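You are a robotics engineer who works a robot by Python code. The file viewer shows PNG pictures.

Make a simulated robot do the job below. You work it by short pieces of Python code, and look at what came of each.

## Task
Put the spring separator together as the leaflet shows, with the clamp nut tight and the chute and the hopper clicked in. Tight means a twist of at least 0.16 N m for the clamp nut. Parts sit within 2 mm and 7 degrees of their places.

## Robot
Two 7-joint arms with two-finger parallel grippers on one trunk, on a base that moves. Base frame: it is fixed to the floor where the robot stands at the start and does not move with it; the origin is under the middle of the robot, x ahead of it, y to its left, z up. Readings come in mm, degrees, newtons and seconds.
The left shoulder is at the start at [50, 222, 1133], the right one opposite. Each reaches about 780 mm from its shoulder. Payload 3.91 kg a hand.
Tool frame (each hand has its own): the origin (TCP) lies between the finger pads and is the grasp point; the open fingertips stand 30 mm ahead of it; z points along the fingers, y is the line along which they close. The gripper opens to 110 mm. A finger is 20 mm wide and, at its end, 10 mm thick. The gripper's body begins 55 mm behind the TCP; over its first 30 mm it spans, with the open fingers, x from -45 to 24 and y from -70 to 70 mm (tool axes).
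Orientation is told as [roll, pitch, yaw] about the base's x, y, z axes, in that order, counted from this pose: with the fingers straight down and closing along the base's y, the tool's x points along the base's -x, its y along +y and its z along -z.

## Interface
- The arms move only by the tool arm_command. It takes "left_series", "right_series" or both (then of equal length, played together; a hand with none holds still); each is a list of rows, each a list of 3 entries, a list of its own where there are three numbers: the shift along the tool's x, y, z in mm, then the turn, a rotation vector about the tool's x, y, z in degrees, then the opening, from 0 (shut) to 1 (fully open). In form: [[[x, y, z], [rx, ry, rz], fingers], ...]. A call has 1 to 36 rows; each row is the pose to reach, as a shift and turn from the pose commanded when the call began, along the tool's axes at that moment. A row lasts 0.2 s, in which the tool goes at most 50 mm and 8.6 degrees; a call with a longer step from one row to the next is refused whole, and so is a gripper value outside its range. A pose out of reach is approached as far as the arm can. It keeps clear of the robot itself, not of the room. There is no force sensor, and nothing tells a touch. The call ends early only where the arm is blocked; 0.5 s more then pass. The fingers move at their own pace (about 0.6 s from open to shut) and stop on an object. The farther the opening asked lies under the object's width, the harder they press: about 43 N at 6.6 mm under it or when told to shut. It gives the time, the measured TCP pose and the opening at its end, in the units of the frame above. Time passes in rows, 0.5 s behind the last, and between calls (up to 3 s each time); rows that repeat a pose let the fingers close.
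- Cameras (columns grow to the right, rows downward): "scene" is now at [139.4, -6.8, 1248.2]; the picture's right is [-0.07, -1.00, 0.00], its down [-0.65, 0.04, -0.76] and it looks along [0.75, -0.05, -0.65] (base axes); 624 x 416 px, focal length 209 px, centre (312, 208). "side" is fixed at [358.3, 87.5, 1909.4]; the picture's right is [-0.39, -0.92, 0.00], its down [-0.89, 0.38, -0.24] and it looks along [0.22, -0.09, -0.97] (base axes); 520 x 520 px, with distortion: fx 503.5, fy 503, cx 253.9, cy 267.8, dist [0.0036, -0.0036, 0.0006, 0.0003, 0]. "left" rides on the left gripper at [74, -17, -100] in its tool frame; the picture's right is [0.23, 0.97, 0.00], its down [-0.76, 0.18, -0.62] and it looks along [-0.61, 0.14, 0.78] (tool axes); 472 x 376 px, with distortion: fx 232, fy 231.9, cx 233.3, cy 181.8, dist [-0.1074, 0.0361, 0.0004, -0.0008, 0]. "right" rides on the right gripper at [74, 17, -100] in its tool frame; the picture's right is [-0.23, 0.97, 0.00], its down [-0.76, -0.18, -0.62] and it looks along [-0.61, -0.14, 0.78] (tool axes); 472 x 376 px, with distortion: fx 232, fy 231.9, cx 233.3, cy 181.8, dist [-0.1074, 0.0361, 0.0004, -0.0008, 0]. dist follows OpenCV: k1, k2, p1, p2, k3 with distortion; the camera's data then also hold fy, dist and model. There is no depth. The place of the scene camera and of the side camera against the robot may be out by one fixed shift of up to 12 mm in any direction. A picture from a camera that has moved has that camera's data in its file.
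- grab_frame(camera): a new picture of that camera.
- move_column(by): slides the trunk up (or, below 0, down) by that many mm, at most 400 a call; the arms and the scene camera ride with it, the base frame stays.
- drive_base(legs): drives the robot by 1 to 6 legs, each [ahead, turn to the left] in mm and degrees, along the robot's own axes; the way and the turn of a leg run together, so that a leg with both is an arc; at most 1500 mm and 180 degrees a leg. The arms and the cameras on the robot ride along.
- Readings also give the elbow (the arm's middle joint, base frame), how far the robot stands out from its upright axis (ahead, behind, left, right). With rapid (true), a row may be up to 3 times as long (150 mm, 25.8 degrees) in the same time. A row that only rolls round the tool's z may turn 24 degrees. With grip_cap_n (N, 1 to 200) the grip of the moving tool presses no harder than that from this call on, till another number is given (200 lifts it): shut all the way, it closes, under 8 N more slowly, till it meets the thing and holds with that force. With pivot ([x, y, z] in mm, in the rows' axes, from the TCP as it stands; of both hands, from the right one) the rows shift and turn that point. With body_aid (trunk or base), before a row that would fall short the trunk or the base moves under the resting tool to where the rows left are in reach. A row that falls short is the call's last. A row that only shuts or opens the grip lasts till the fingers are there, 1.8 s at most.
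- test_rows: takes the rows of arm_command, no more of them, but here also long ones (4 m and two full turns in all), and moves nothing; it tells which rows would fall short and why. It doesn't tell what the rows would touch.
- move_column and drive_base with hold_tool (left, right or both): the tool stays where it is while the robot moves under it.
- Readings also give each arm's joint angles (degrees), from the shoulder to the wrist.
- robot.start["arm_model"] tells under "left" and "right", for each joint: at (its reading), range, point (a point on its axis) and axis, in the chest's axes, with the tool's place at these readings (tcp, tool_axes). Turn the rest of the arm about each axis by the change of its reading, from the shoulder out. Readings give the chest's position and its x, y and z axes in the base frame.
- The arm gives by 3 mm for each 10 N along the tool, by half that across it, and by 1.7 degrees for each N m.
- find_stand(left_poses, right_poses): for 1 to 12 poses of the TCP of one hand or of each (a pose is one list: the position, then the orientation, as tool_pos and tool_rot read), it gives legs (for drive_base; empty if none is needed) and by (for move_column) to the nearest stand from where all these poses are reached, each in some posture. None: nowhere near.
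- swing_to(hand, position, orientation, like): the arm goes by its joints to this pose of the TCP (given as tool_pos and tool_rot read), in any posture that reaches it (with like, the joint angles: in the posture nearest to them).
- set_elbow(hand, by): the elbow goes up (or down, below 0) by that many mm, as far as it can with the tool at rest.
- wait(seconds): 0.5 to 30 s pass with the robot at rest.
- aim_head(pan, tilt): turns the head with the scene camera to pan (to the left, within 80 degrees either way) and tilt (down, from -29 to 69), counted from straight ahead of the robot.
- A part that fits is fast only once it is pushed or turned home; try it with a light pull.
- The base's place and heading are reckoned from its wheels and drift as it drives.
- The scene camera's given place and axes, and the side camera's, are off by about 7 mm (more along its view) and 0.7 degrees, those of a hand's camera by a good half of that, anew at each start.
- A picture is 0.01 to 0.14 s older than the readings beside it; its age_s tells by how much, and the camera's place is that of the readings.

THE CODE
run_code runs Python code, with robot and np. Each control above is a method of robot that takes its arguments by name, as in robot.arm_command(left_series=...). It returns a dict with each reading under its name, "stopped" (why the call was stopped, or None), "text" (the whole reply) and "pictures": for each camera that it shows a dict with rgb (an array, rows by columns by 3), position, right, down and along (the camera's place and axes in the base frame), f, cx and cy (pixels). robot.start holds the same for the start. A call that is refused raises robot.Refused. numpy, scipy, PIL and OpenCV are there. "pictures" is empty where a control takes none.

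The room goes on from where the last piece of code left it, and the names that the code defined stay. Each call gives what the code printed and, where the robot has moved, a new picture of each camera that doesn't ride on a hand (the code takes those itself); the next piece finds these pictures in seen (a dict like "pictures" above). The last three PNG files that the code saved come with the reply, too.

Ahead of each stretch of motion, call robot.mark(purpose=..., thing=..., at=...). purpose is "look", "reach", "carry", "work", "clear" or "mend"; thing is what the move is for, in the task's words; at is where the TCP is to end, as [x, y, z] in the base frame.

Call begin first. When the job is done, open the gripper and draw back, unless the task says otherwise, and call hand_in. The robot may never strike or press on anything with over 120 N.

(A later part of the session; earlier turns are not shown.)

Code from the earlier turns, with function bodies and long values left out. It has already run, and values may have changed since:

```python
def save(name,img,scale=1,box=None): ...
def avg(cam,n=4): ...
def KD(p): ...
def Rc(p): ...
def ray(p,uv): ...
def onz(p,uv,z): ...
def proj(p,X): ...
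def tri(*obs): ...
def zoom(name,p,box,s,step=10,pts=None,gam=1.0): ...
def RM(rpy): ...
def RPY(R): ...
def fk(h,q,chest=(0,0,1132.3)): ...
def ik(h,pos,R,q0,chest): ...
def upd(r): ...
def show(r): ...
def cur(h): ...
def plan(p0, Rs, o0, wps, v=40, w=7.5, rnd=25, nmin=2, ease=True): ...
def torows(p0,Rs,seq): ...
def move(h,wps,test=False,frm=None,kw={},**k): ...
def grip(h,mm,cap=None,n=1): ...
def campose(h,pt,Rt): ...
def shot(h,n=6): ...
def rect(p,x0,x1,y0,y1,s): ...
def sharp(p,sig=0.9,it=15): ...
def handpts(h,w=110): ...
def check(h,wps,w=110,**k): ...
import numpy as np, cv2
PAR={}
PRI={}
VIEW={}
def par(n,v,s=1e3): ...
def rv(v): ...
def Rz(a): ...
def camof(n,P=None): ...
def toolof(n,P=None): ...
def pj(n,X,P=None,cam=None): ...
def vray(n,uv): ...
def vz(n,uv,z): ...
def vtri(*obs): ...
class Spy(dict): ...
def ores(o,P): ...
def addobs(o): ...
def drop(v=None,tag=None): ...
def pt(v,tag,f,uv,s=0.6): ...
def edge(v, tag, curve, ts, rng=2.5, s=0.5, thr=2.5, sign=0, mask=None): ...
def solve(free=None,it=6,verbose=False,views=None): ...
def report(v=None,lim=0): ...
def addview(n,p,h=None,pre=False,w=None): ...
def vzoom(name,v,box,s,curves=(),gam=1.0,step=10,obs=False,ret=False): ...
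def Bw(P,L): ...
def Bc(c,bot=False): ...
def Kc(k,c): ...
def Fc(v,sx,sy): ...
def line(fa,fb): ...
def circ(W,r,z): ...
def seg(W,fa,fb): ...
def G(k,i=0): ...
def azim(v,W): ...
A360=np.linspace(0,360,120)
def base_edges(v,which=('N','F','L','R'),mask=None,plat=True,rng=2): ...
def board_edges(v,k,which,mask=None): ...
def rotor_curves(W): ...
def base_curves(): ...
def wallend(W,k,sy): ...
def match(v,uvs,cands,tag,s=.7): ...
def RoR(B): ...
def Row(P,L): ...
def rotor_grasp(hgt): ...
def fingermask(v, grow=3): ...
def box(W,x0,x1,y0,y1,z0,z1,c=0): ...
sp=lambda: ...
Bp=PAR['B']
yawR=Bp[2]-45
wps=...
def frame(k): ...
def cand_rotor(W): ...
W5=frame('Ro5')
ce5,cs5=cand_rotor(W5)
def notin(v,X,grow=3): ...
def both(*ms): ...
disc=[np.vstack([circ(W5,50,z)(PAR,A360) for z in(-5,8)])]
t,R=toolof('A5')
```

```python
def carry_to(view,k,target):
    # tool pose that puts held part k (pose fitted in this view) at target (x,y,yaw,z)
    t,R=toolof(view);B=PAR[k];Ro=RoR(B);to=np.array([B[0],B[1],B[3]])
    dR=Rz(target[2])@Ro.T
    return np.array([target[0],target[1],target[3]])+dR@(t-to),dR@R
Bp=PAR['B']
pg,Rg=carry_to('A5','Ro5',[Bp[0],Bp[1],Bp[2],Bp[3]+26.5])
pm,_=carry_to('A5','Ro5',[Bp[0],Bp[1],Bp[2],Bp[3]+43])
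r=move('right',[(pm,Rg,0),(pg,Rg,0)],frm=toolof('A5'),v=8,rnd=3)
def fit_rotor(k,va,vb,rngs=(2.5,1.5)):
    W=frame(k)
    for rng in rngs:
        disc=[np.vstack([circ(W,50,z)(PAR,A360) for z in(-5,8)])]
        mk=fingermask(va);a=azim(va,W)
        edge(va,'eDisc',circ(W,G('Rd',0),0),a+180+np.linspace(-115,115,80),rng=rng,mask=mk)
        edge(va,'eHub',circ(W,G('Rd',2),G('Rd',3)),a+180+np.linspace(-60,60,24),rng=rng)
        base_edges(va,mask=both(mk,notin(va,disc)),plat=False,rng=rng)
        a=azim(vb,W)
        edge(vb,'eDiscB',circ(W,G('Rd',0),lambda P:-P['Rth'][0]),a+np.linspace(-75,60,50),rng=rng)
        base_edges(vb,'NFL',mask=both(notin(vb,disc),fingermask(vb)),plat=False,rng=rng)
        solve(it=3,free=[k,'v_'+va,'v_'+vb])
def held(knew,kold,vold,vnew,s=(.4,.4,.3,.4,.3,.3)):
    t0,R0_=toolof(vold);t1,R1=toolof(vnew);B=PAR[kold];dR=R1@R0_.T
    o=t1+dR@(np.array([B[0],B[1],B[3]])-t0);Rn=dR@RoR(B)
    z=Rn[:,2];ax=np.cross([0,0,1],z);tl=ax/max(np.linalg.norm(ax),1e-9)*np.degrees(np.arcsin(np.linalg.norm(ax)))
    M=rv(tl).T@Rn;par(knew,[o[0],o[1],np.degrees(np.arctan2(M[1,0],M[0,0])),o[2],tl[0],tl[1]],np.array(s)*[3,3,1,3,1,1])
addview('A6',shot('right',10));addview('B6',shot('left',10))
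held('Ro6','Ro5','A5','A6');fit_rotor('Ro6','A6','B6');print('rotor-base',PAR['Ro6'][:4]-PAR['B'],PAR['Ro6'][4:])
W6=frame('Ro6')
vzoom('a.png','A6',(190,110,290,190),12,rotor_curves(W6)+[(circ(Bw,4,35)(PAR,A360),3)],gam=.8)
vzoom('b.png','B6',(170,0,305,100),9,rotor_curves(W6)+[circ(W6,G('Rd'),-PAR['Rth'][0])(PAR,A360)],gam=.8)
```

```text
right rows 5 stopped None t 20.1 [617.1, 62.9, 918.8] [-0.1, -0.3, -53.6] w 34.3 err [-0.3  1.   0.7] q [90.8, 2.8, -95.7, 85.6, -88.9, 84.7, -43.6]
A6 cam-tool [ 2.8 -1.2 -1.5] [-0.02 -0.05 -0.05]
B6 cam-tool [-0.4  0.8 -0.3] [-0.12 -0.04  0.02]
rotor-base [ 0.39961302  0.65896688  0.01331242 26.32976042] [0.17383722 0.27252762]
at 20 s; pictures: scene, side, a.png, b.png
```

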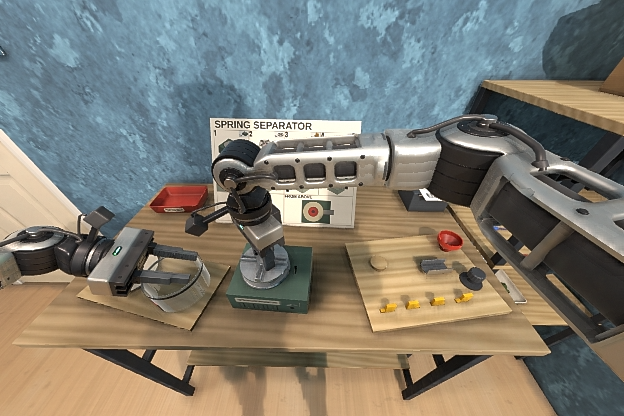

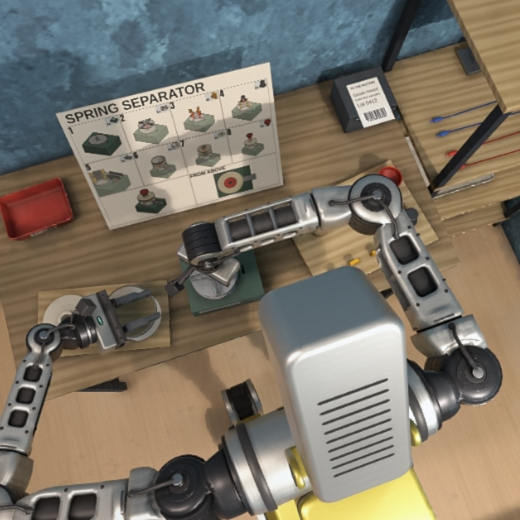

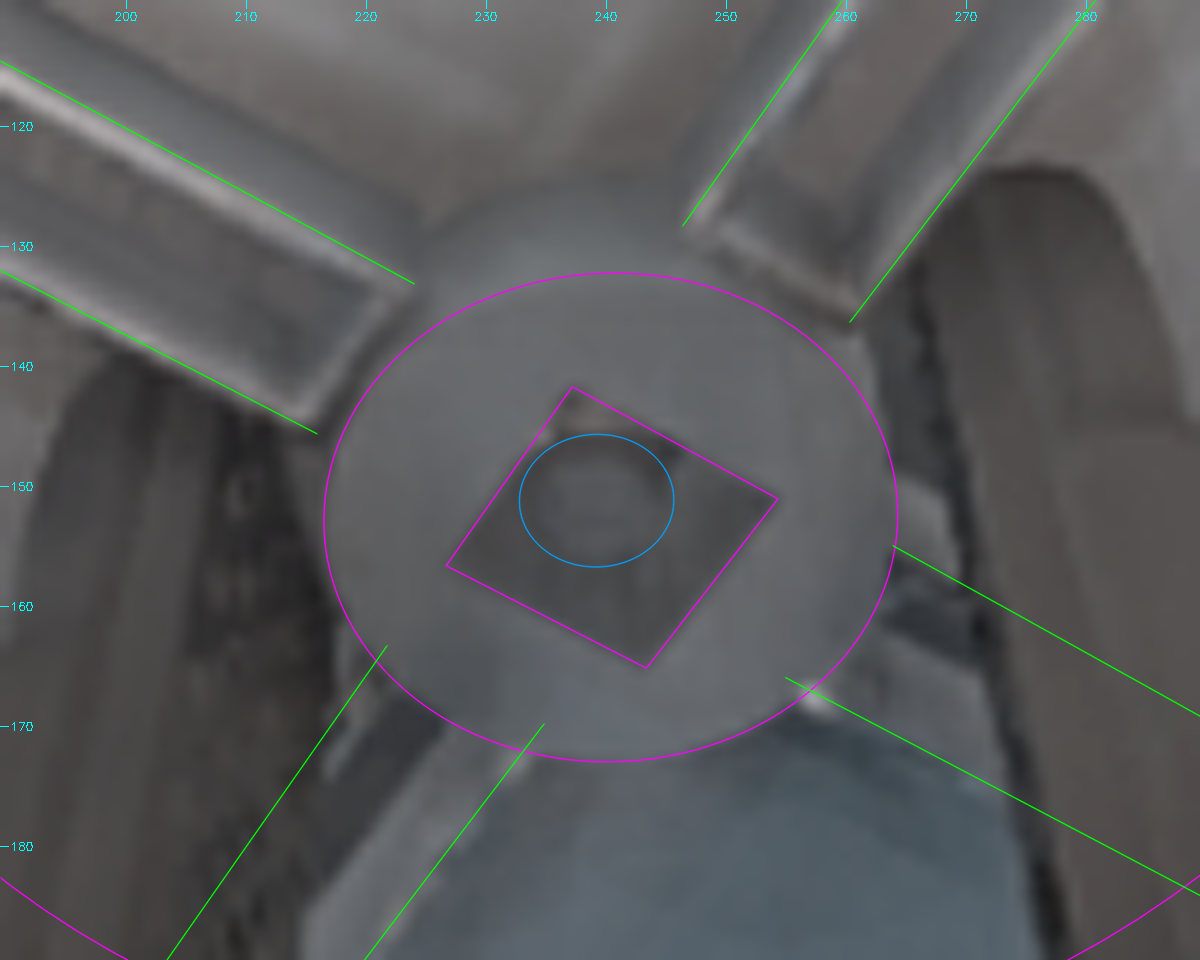

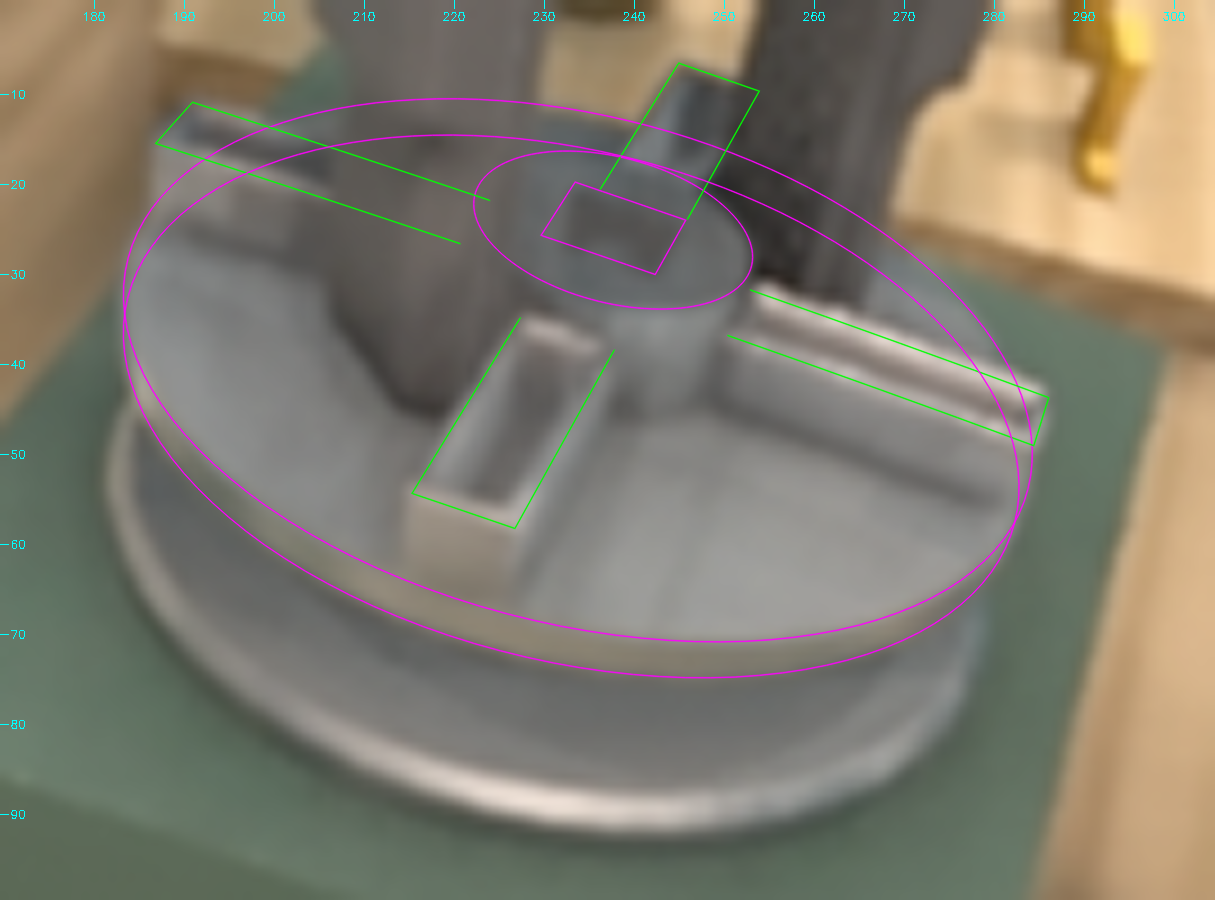

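```python
pg,Rg=carry_to('A6','Ro6',[Bp[0]+.1,Bp[1]+.15,Bp[2],Bp[3]+10.8])
pm,_=carry_to('A6','Ro6',[Bp[0]+.1,Bp[1]+.15,Bp[2],Bp[3]+24.5])
r=move('right',[(pm,Rg,0,2.5),(pg,Rg,0)],frm=toolof('A6'),v=4,rnd=1)
addview('A7',shot('right',10));addview('B7',shot('left',10))
for k in PRI:
    if k.startswith('v_') and k[2] in'AB' : PRI[k][1][:3]=.6
held('Ro7','Ro6','A6','A7');fit_rotor('Ro7','A7','B7');print('rotor-base',PAR['Ro7'][:4]-PAR['B'],PAR['Ro7'][4:])
W7=frame('Ro7')
vzoom('a.png','A7',(150,50,330,210),7,rotor_curves(W7)+[(circ(Bw,4,35)(PAR,A360),3)],gam=.8)
vzoom('b.png','B7',(170,0,305,100),9,rotor_curves(W7)+[circ(W7,G('Rd'),-PAR['Rth'][0])(PAR,A360)],gam=.8)
```

```text
right rows 6 stopped None t 21.4 [618.1, 61.9, 904.0] [-0.1, -0.7, -53.6] w 34.3 err [ 0.6 -0.2  1.6] q [89.5, 2.6, -96.9, 85.7, -90.4, 83.6, -43.1]
A7 cam-tool [-0.  -0.6 -0.8] [-0.05  0.04 -0.15]
B7 cam-tool [-0.5  0.8 -0.3] [-0.12 -0.04  0.01]
rotor-base [-0.25513532 -0.02403393 -0.05349047 11.41635163] [-0.32423931  0.1662314 ]
at 21 s; pictures: scene, side, a.png, b.png
```

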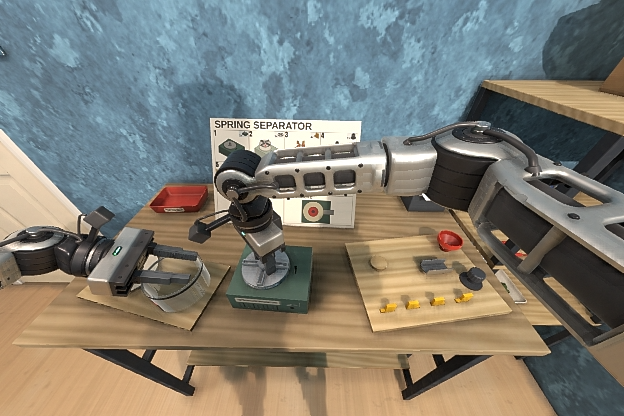

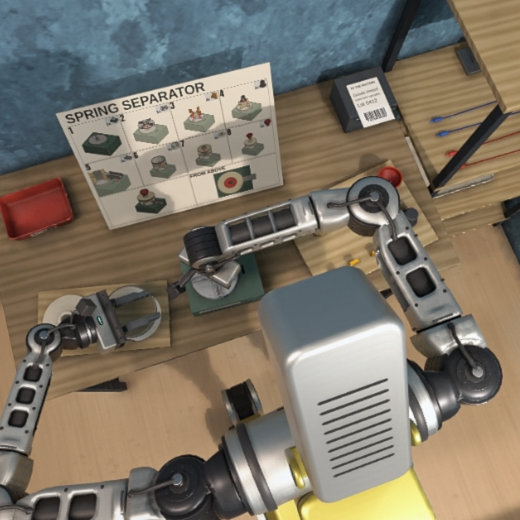

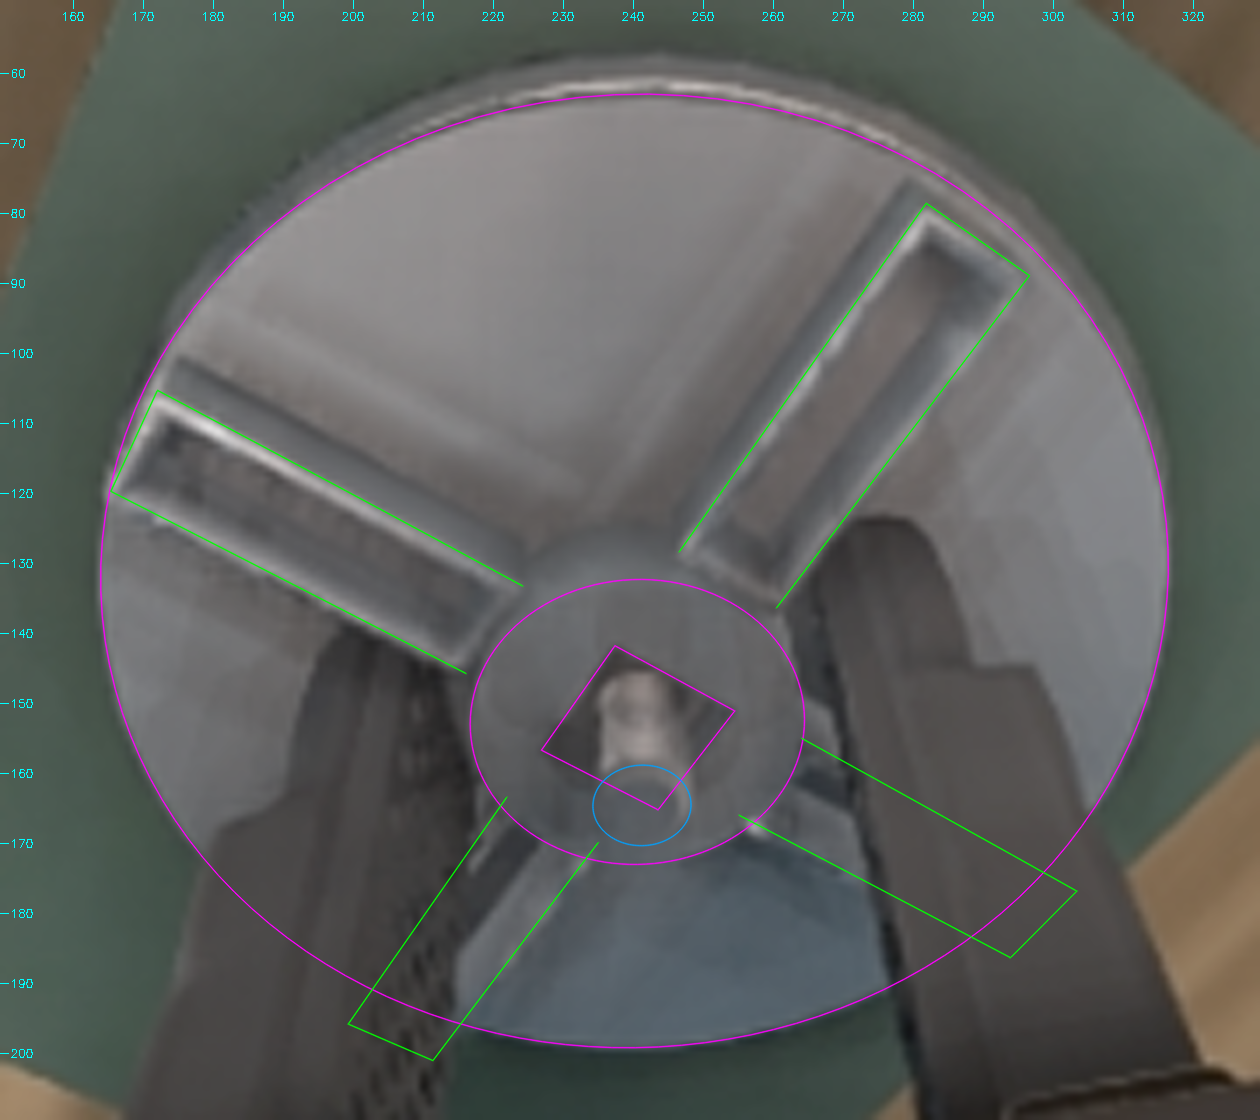

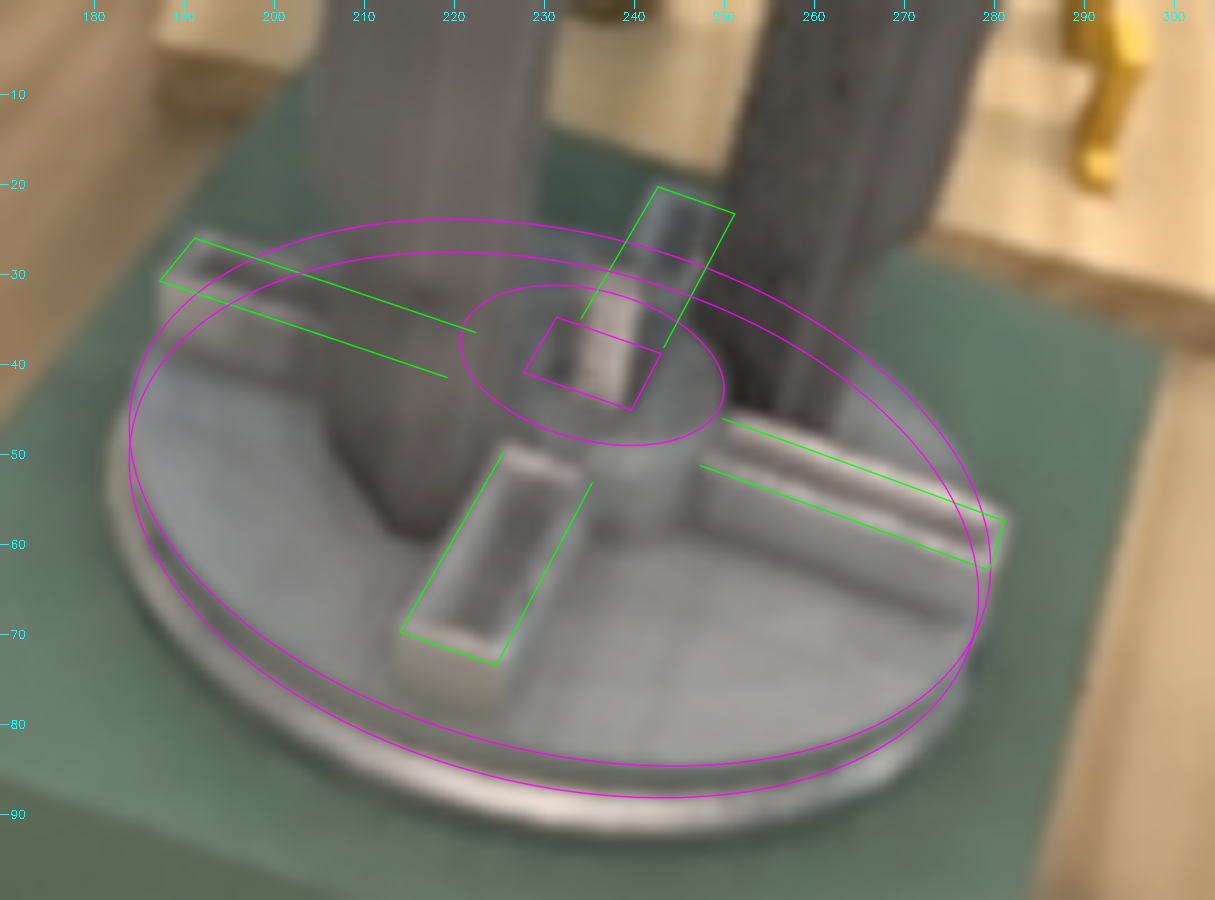

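```python
vzoom('a.png','A3',(0,0,160,170),7,gam=.9)
vzoom('b.png','R1',(210,130,345,230),10,gam=.8)
vzoom('c.png','A2',(90,0,220,140),8,gam=.9)
```

```text
at 21 s; pictures: a.png, b.png, c.png
```

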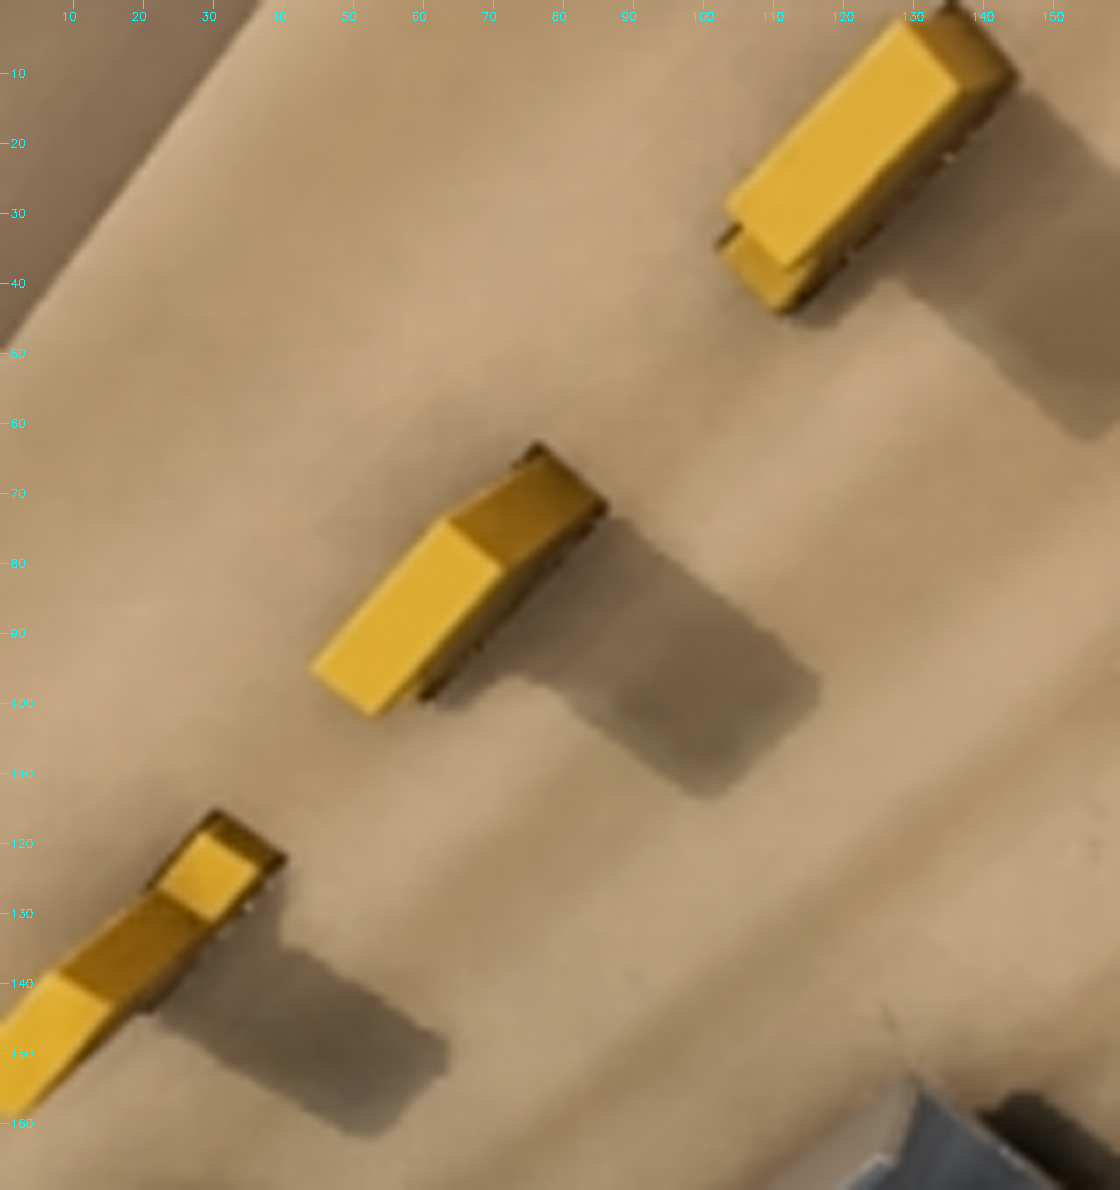

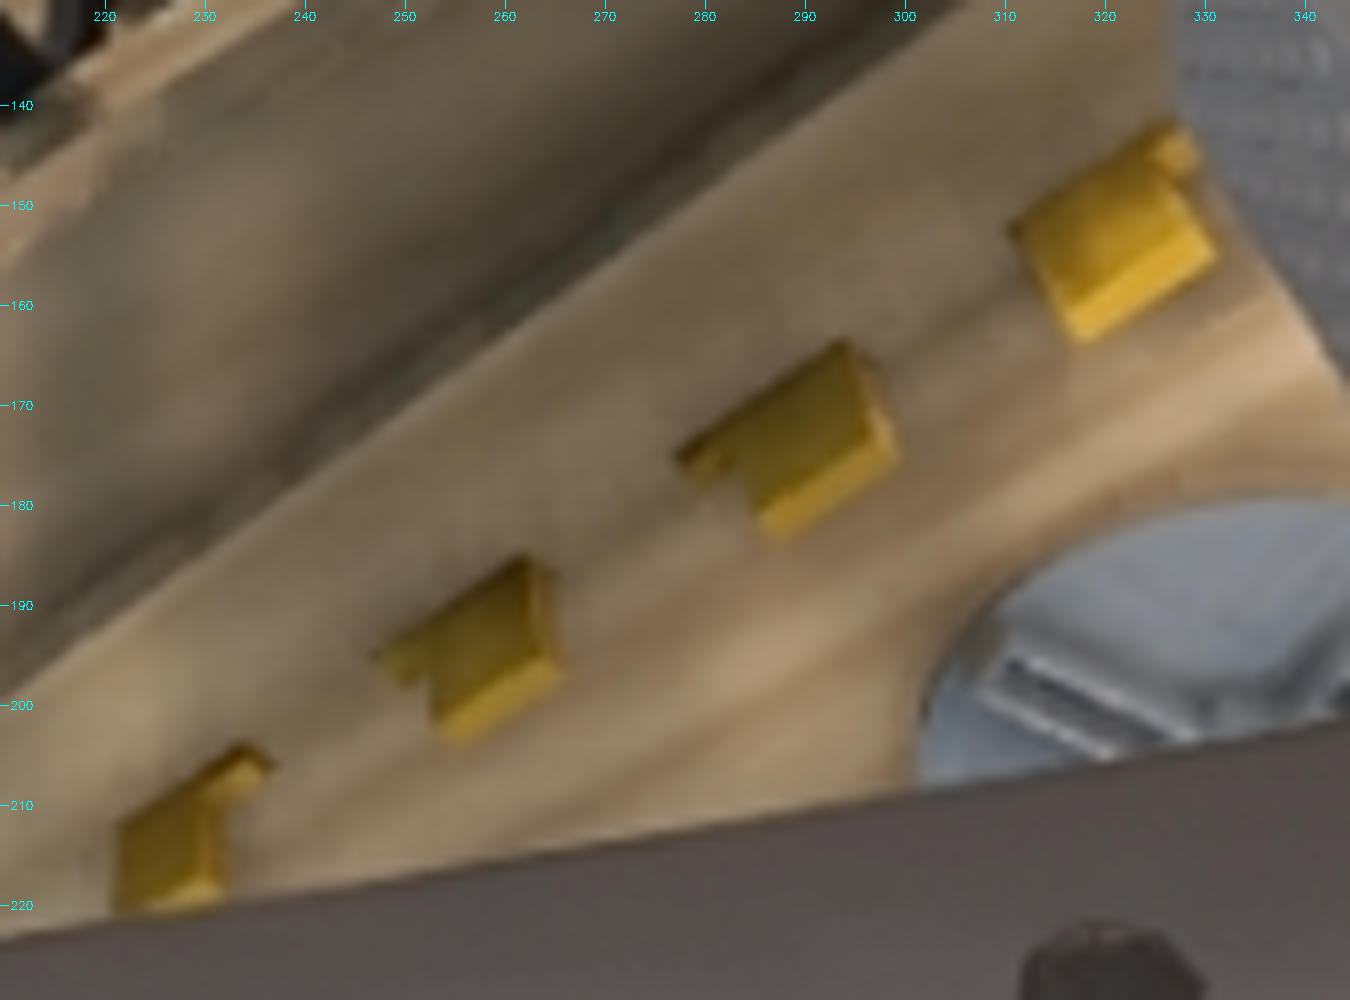

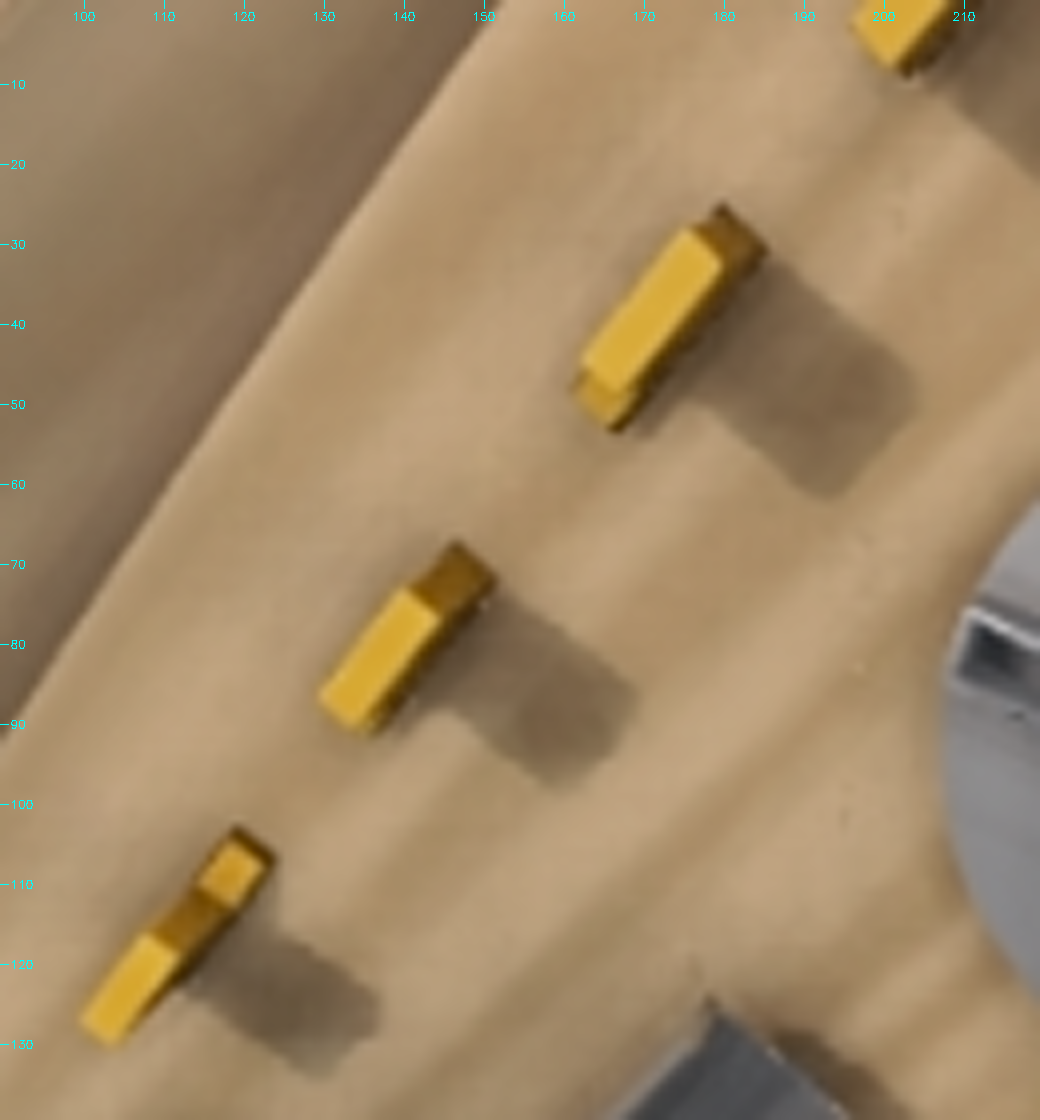

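```python
par('Vd',[21,30,3,19,28],[5,5,1,8,1e3])  # blade length, total length, half thickness, toe top below blade top, full height
for i,(y,yaw) in enumerate([(-200,93.5),(-230,-86.5),(-290,-86.5),(-375,93.5)]): par('V%d'%(i+1),[548,y,yaw,832,0,0],[1e3,1e3,1.5,1e3,1.5,1])
def vpt(k,where,side):
    W=frame(k)
    def f(P):
        d=P['Vd'];x,z={'heel':(0,0),'in':(d[0],0),'root':(d[0],-d[3]),'toe':(d[1],-d[3]),'heelb':(0,-d[4]),'toeb':(d[1],-d[4])}[where]
        return W(P,[x,side*d[2],z])
    return f
nearside={'V1':1,'V2':-1,'V3':-1,'V4':1}
D_={'A3':{'V2':{'heel':[(128.7,2.3),(136.7,11.7)],'in':[(103,29),(112,37.7)],'toe':[(102.3,35.7),(111,44.3)]},'V3':{'heel':[(63,73.5),(71.3,80.5)],'in':[(43.7,95),(52.7,102)]},
 'V4':{'toe':[(29,118),(37,123.5)],'root':[(22,126.7),(30,131.3)],'in':[(7,138),(15.3,142.7)]}},
 'A2':{'V2':{'heel':[(175.8,27.7),(180.2,32.8)],'in':[(162,44.7),(166.8,49)]},'V3':{'heel':[(140.7,72.8),(144.7,76.7)],'in':[(129.3,86.7),(134.3,91)]},
 'V4':{'in':[(107.8,115.8),(111.8,118.7)],'heel':[(99.3,127.3),(103.5,130.5)],'toe':[(119,104.3),(122.5,107.7)]},'V1':{'heel':[(196,3),(201,8)]}},
 'R1':{'V1':{'heel':[(316,161.3),(318,164)],'in':[(329,152),(331.3,155)]},'V2':{'in':[(285,181),(287.5,183.5)],'heel':[(297,172),(299.3,175)]},'V3':{'in':[(253,201.7),(255.5,204)]}}}
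for v,a in D_.items():
    for k,b in a.items():
        for wh,(n_,f_) in b.items():
            pt(v,k+wh+'n',vpt(k,wh,nearside[k]),n_,.6);pt(v,k+wh+'f',vpt(k,wh,-nearside[k]),f_,.6)
for i,uv in enumerate([(391,304),(413.5,301),(438.5,297.7),(467.5,293.7)]):
    pt('C5','Vtop%d'%i,(lambda W:lambda P:W(P,[P['Vd'][0]/2,0,0]))(frame('V%d'%(i+1))),uv,.7)
pt('C5','KRNL',Kc('KR','NL'),(372.5,330.5),.8);pt('C5','KRNR',Kc('KR','NR'),(511.5,310.3),.8);pt('C5','KRFL',Kc('KR','FL'),(344.7,243),.8)
for k,f_,uv in [('v1toe',lambda P:frame('V1')(P,[P['Vd'][1]-4,0,-P['Vd'][3]]),(292,16))]: pt('B5',k,f_,uv,1.5)
board_edges('R1','KR','N',mask=fingermask('R1'))
solve(it=5,verbose=['V','KR','m_r','B'])
def vane_curves(k,c=0):
    W=frame(k);d=PAR['Vd'];pr=[(0,-d[4]),(0,0),(d[0],0),(d[0],-d[3]),(d[1],-d[3]),(d[1],-d[4]),(0,-d[4])]
    return [(W(PAR,[[x,s*d[2],z] for x,z in pr]),c) for s in(-1,1)]+[(W(PAR,[[x,-d[2],z],[x,d[2],z]]),c) for x,z in pr[:-1]]
allv=lambda:sum([vane_curves('V%d'%i) for i in(1,2,3,4)],[])
vzoom('a.png','A3',(0,0,160,170),6,allv(),gam=.9)
vzoom('b.png','C5',(370,280,490,325),11,allv())
vzoom('c.png','A7',(0,0,472,240),3,step=20)
```

```text
m_right [-1.16 -2.85 -1.56  0.43  0.15  0.34] +- [0.49 0.37 0.65 0.09 0.11 0.1 ]
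B [618.03  61.62  -8.43 860.02] +- [0.37 0.41 0.1  0.52]
Bext [-64.64  65.01 -94.88  64.72] +- [0.27 0.26 0.29 0.26]
KR [ 614.54 -289.92    3.52  810.63  109.52  149.77] +- [0.62 0.61 0.12 0.75 0.29 0.34]
Vd [19.64 28.87  2.72 18.17 28.  ] +- [   0.22    0.43    0.06    0.58 1000.  ]
V1 [ 534.34 -201.12   94.05  833.3    -0.18   -0.05] +- [0.58 0.58 1.26 1.05 1.39 0.99]
V2 [ 535.83 -228.33  -86.22  832.17    0.48   -0.19] +- [0.55 0.57 0.53 1.   1.09 0.7 ]
V3 [ 539.34 -283.6   -86.43  832.95   -0.23   -0.04] +- [0.61 0.8  0.67 1.19 1.26 0.99]
V4 [ 544.39 -367.48   93.53  833.46   -0.96   -0.67] +- [0.74 1.64 0.87 1.86 1.25 0.67]
at 21 s; pictures: a.png, b.png, c.png
```

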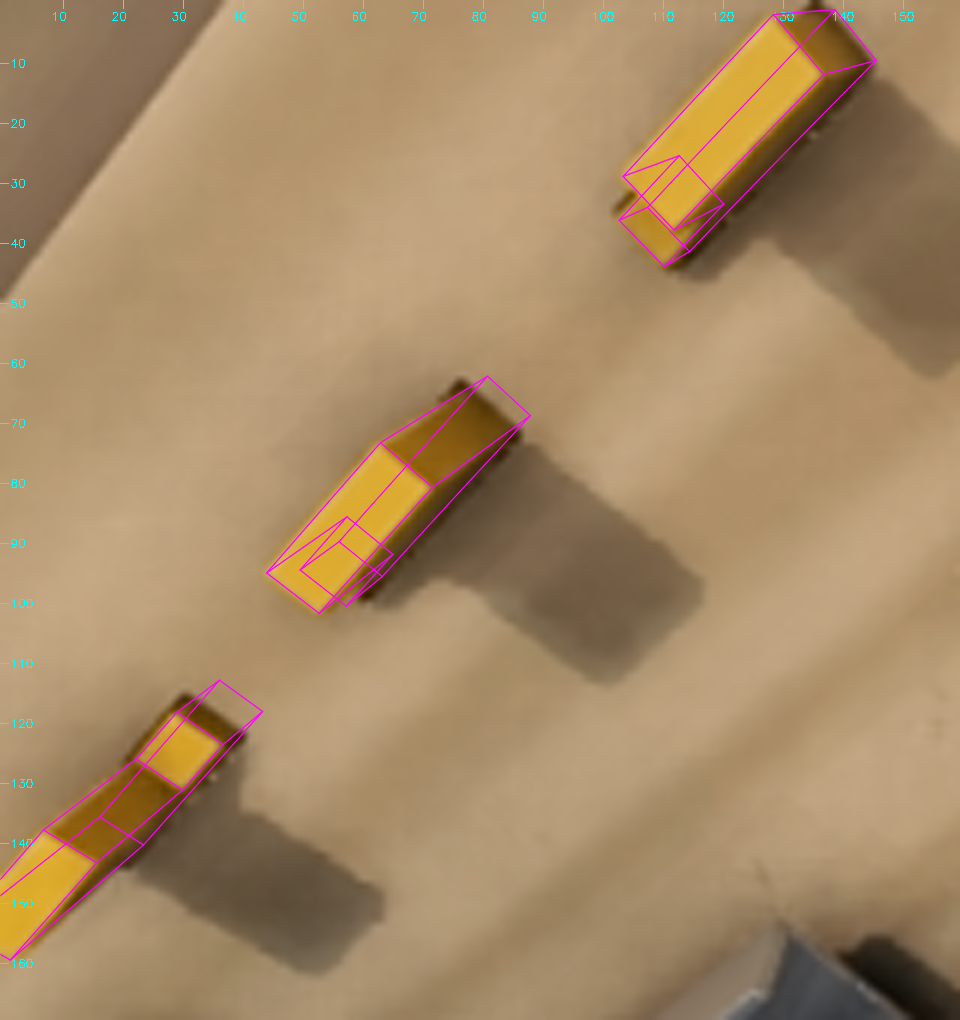

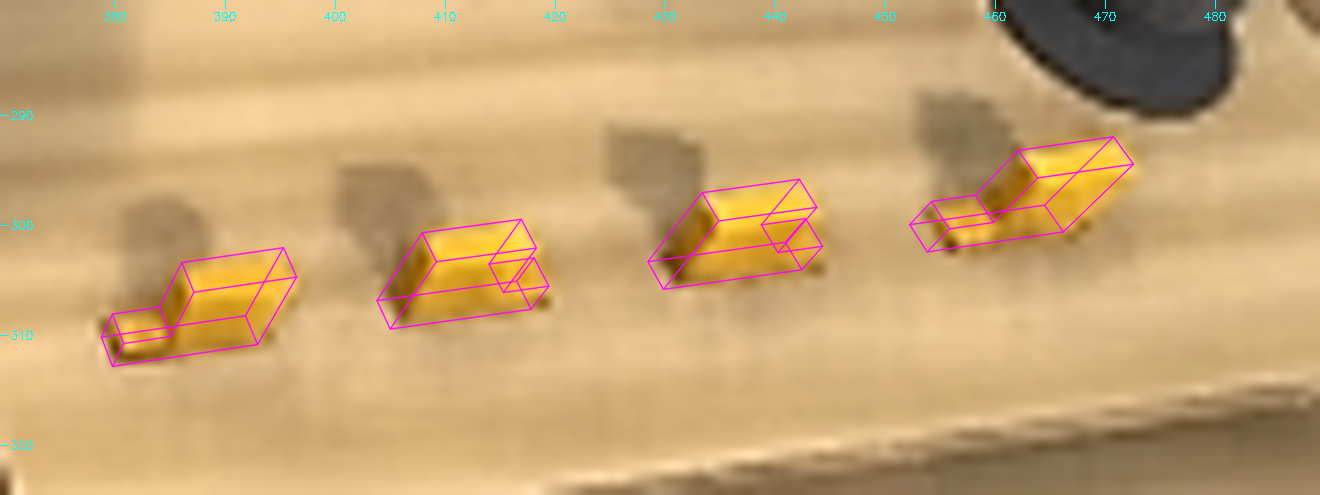

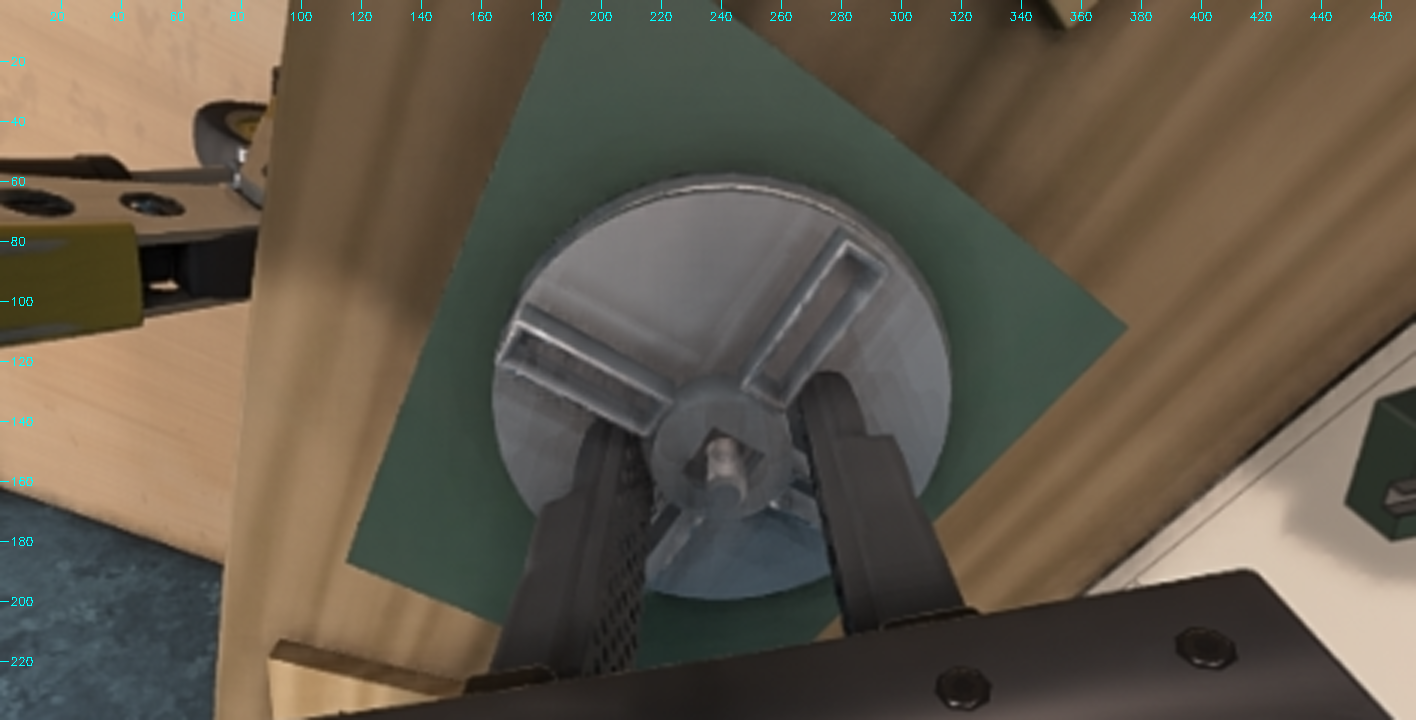

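```python
PAR['Vd'][4]=30;PRI['Vd'][0][4]=30;PRI['Vd'][1][4]=1.5
def vane_grasp(k,depth):
    B=PAR[k];c=frame(k)(PAR,[PAR['Vd'][0]/2,0,0])[0]
    return np.array([c[0],c[1],c[2]+30-depth]),RM([0,0,PAR['KR'][2]-90])
t,R=toolof('A7')
robot.mark(purpose='clear',thing='rotor',at=[float(t[0]),float(t[1]),940.])
r=grip('right',46)
pg,Rg=vane_grasp('V1',-14)
robot.mark(purpose='reach',thing='vane 1',at=[float(x) for x in vane_grasp('V1',14)[0]])
r=move('right',[(t+[0,0,45],R,46,25),([560,-110,945],[0,0,-78],28),(pg+[0,0,25],Rg,22),(pg,Rg,22,20)],frm=(t,R),v=40,rnd=22)
addview('A8',shot('right',10));addview('B8',shot('left',10));addview('C8',shot('scene',6))
vzoom('a.png','A8',(170,70,310,230),7,allv())
vzoom('b.png','B8',(170,0,305,100),9,rotor_curves(W7),gam=.8)
```

```text
right grip None [618.0, 62.0, 903.9] [0.0, -0.7, -53.6] w 46.1
right rows 12 stopped None t 24.8 [532.0, -192.6, 876.6] [0.3, 0.0, -86.0] w 21.4 err [-1.6 -1.3 -0.7] q [86.8, 56.7, -102.2, 131.3, -101.6, 80.0, -18.0]
A8 cam-tool [0.8 0.2 0.5] [-0.02 -0.01 -0.22]
B8 cam-tool [-0.4  0.8 -0.3] [ 0.08 -0.04  0.11]
at 25 s; pictures: scene, side, a.png, b.png
```

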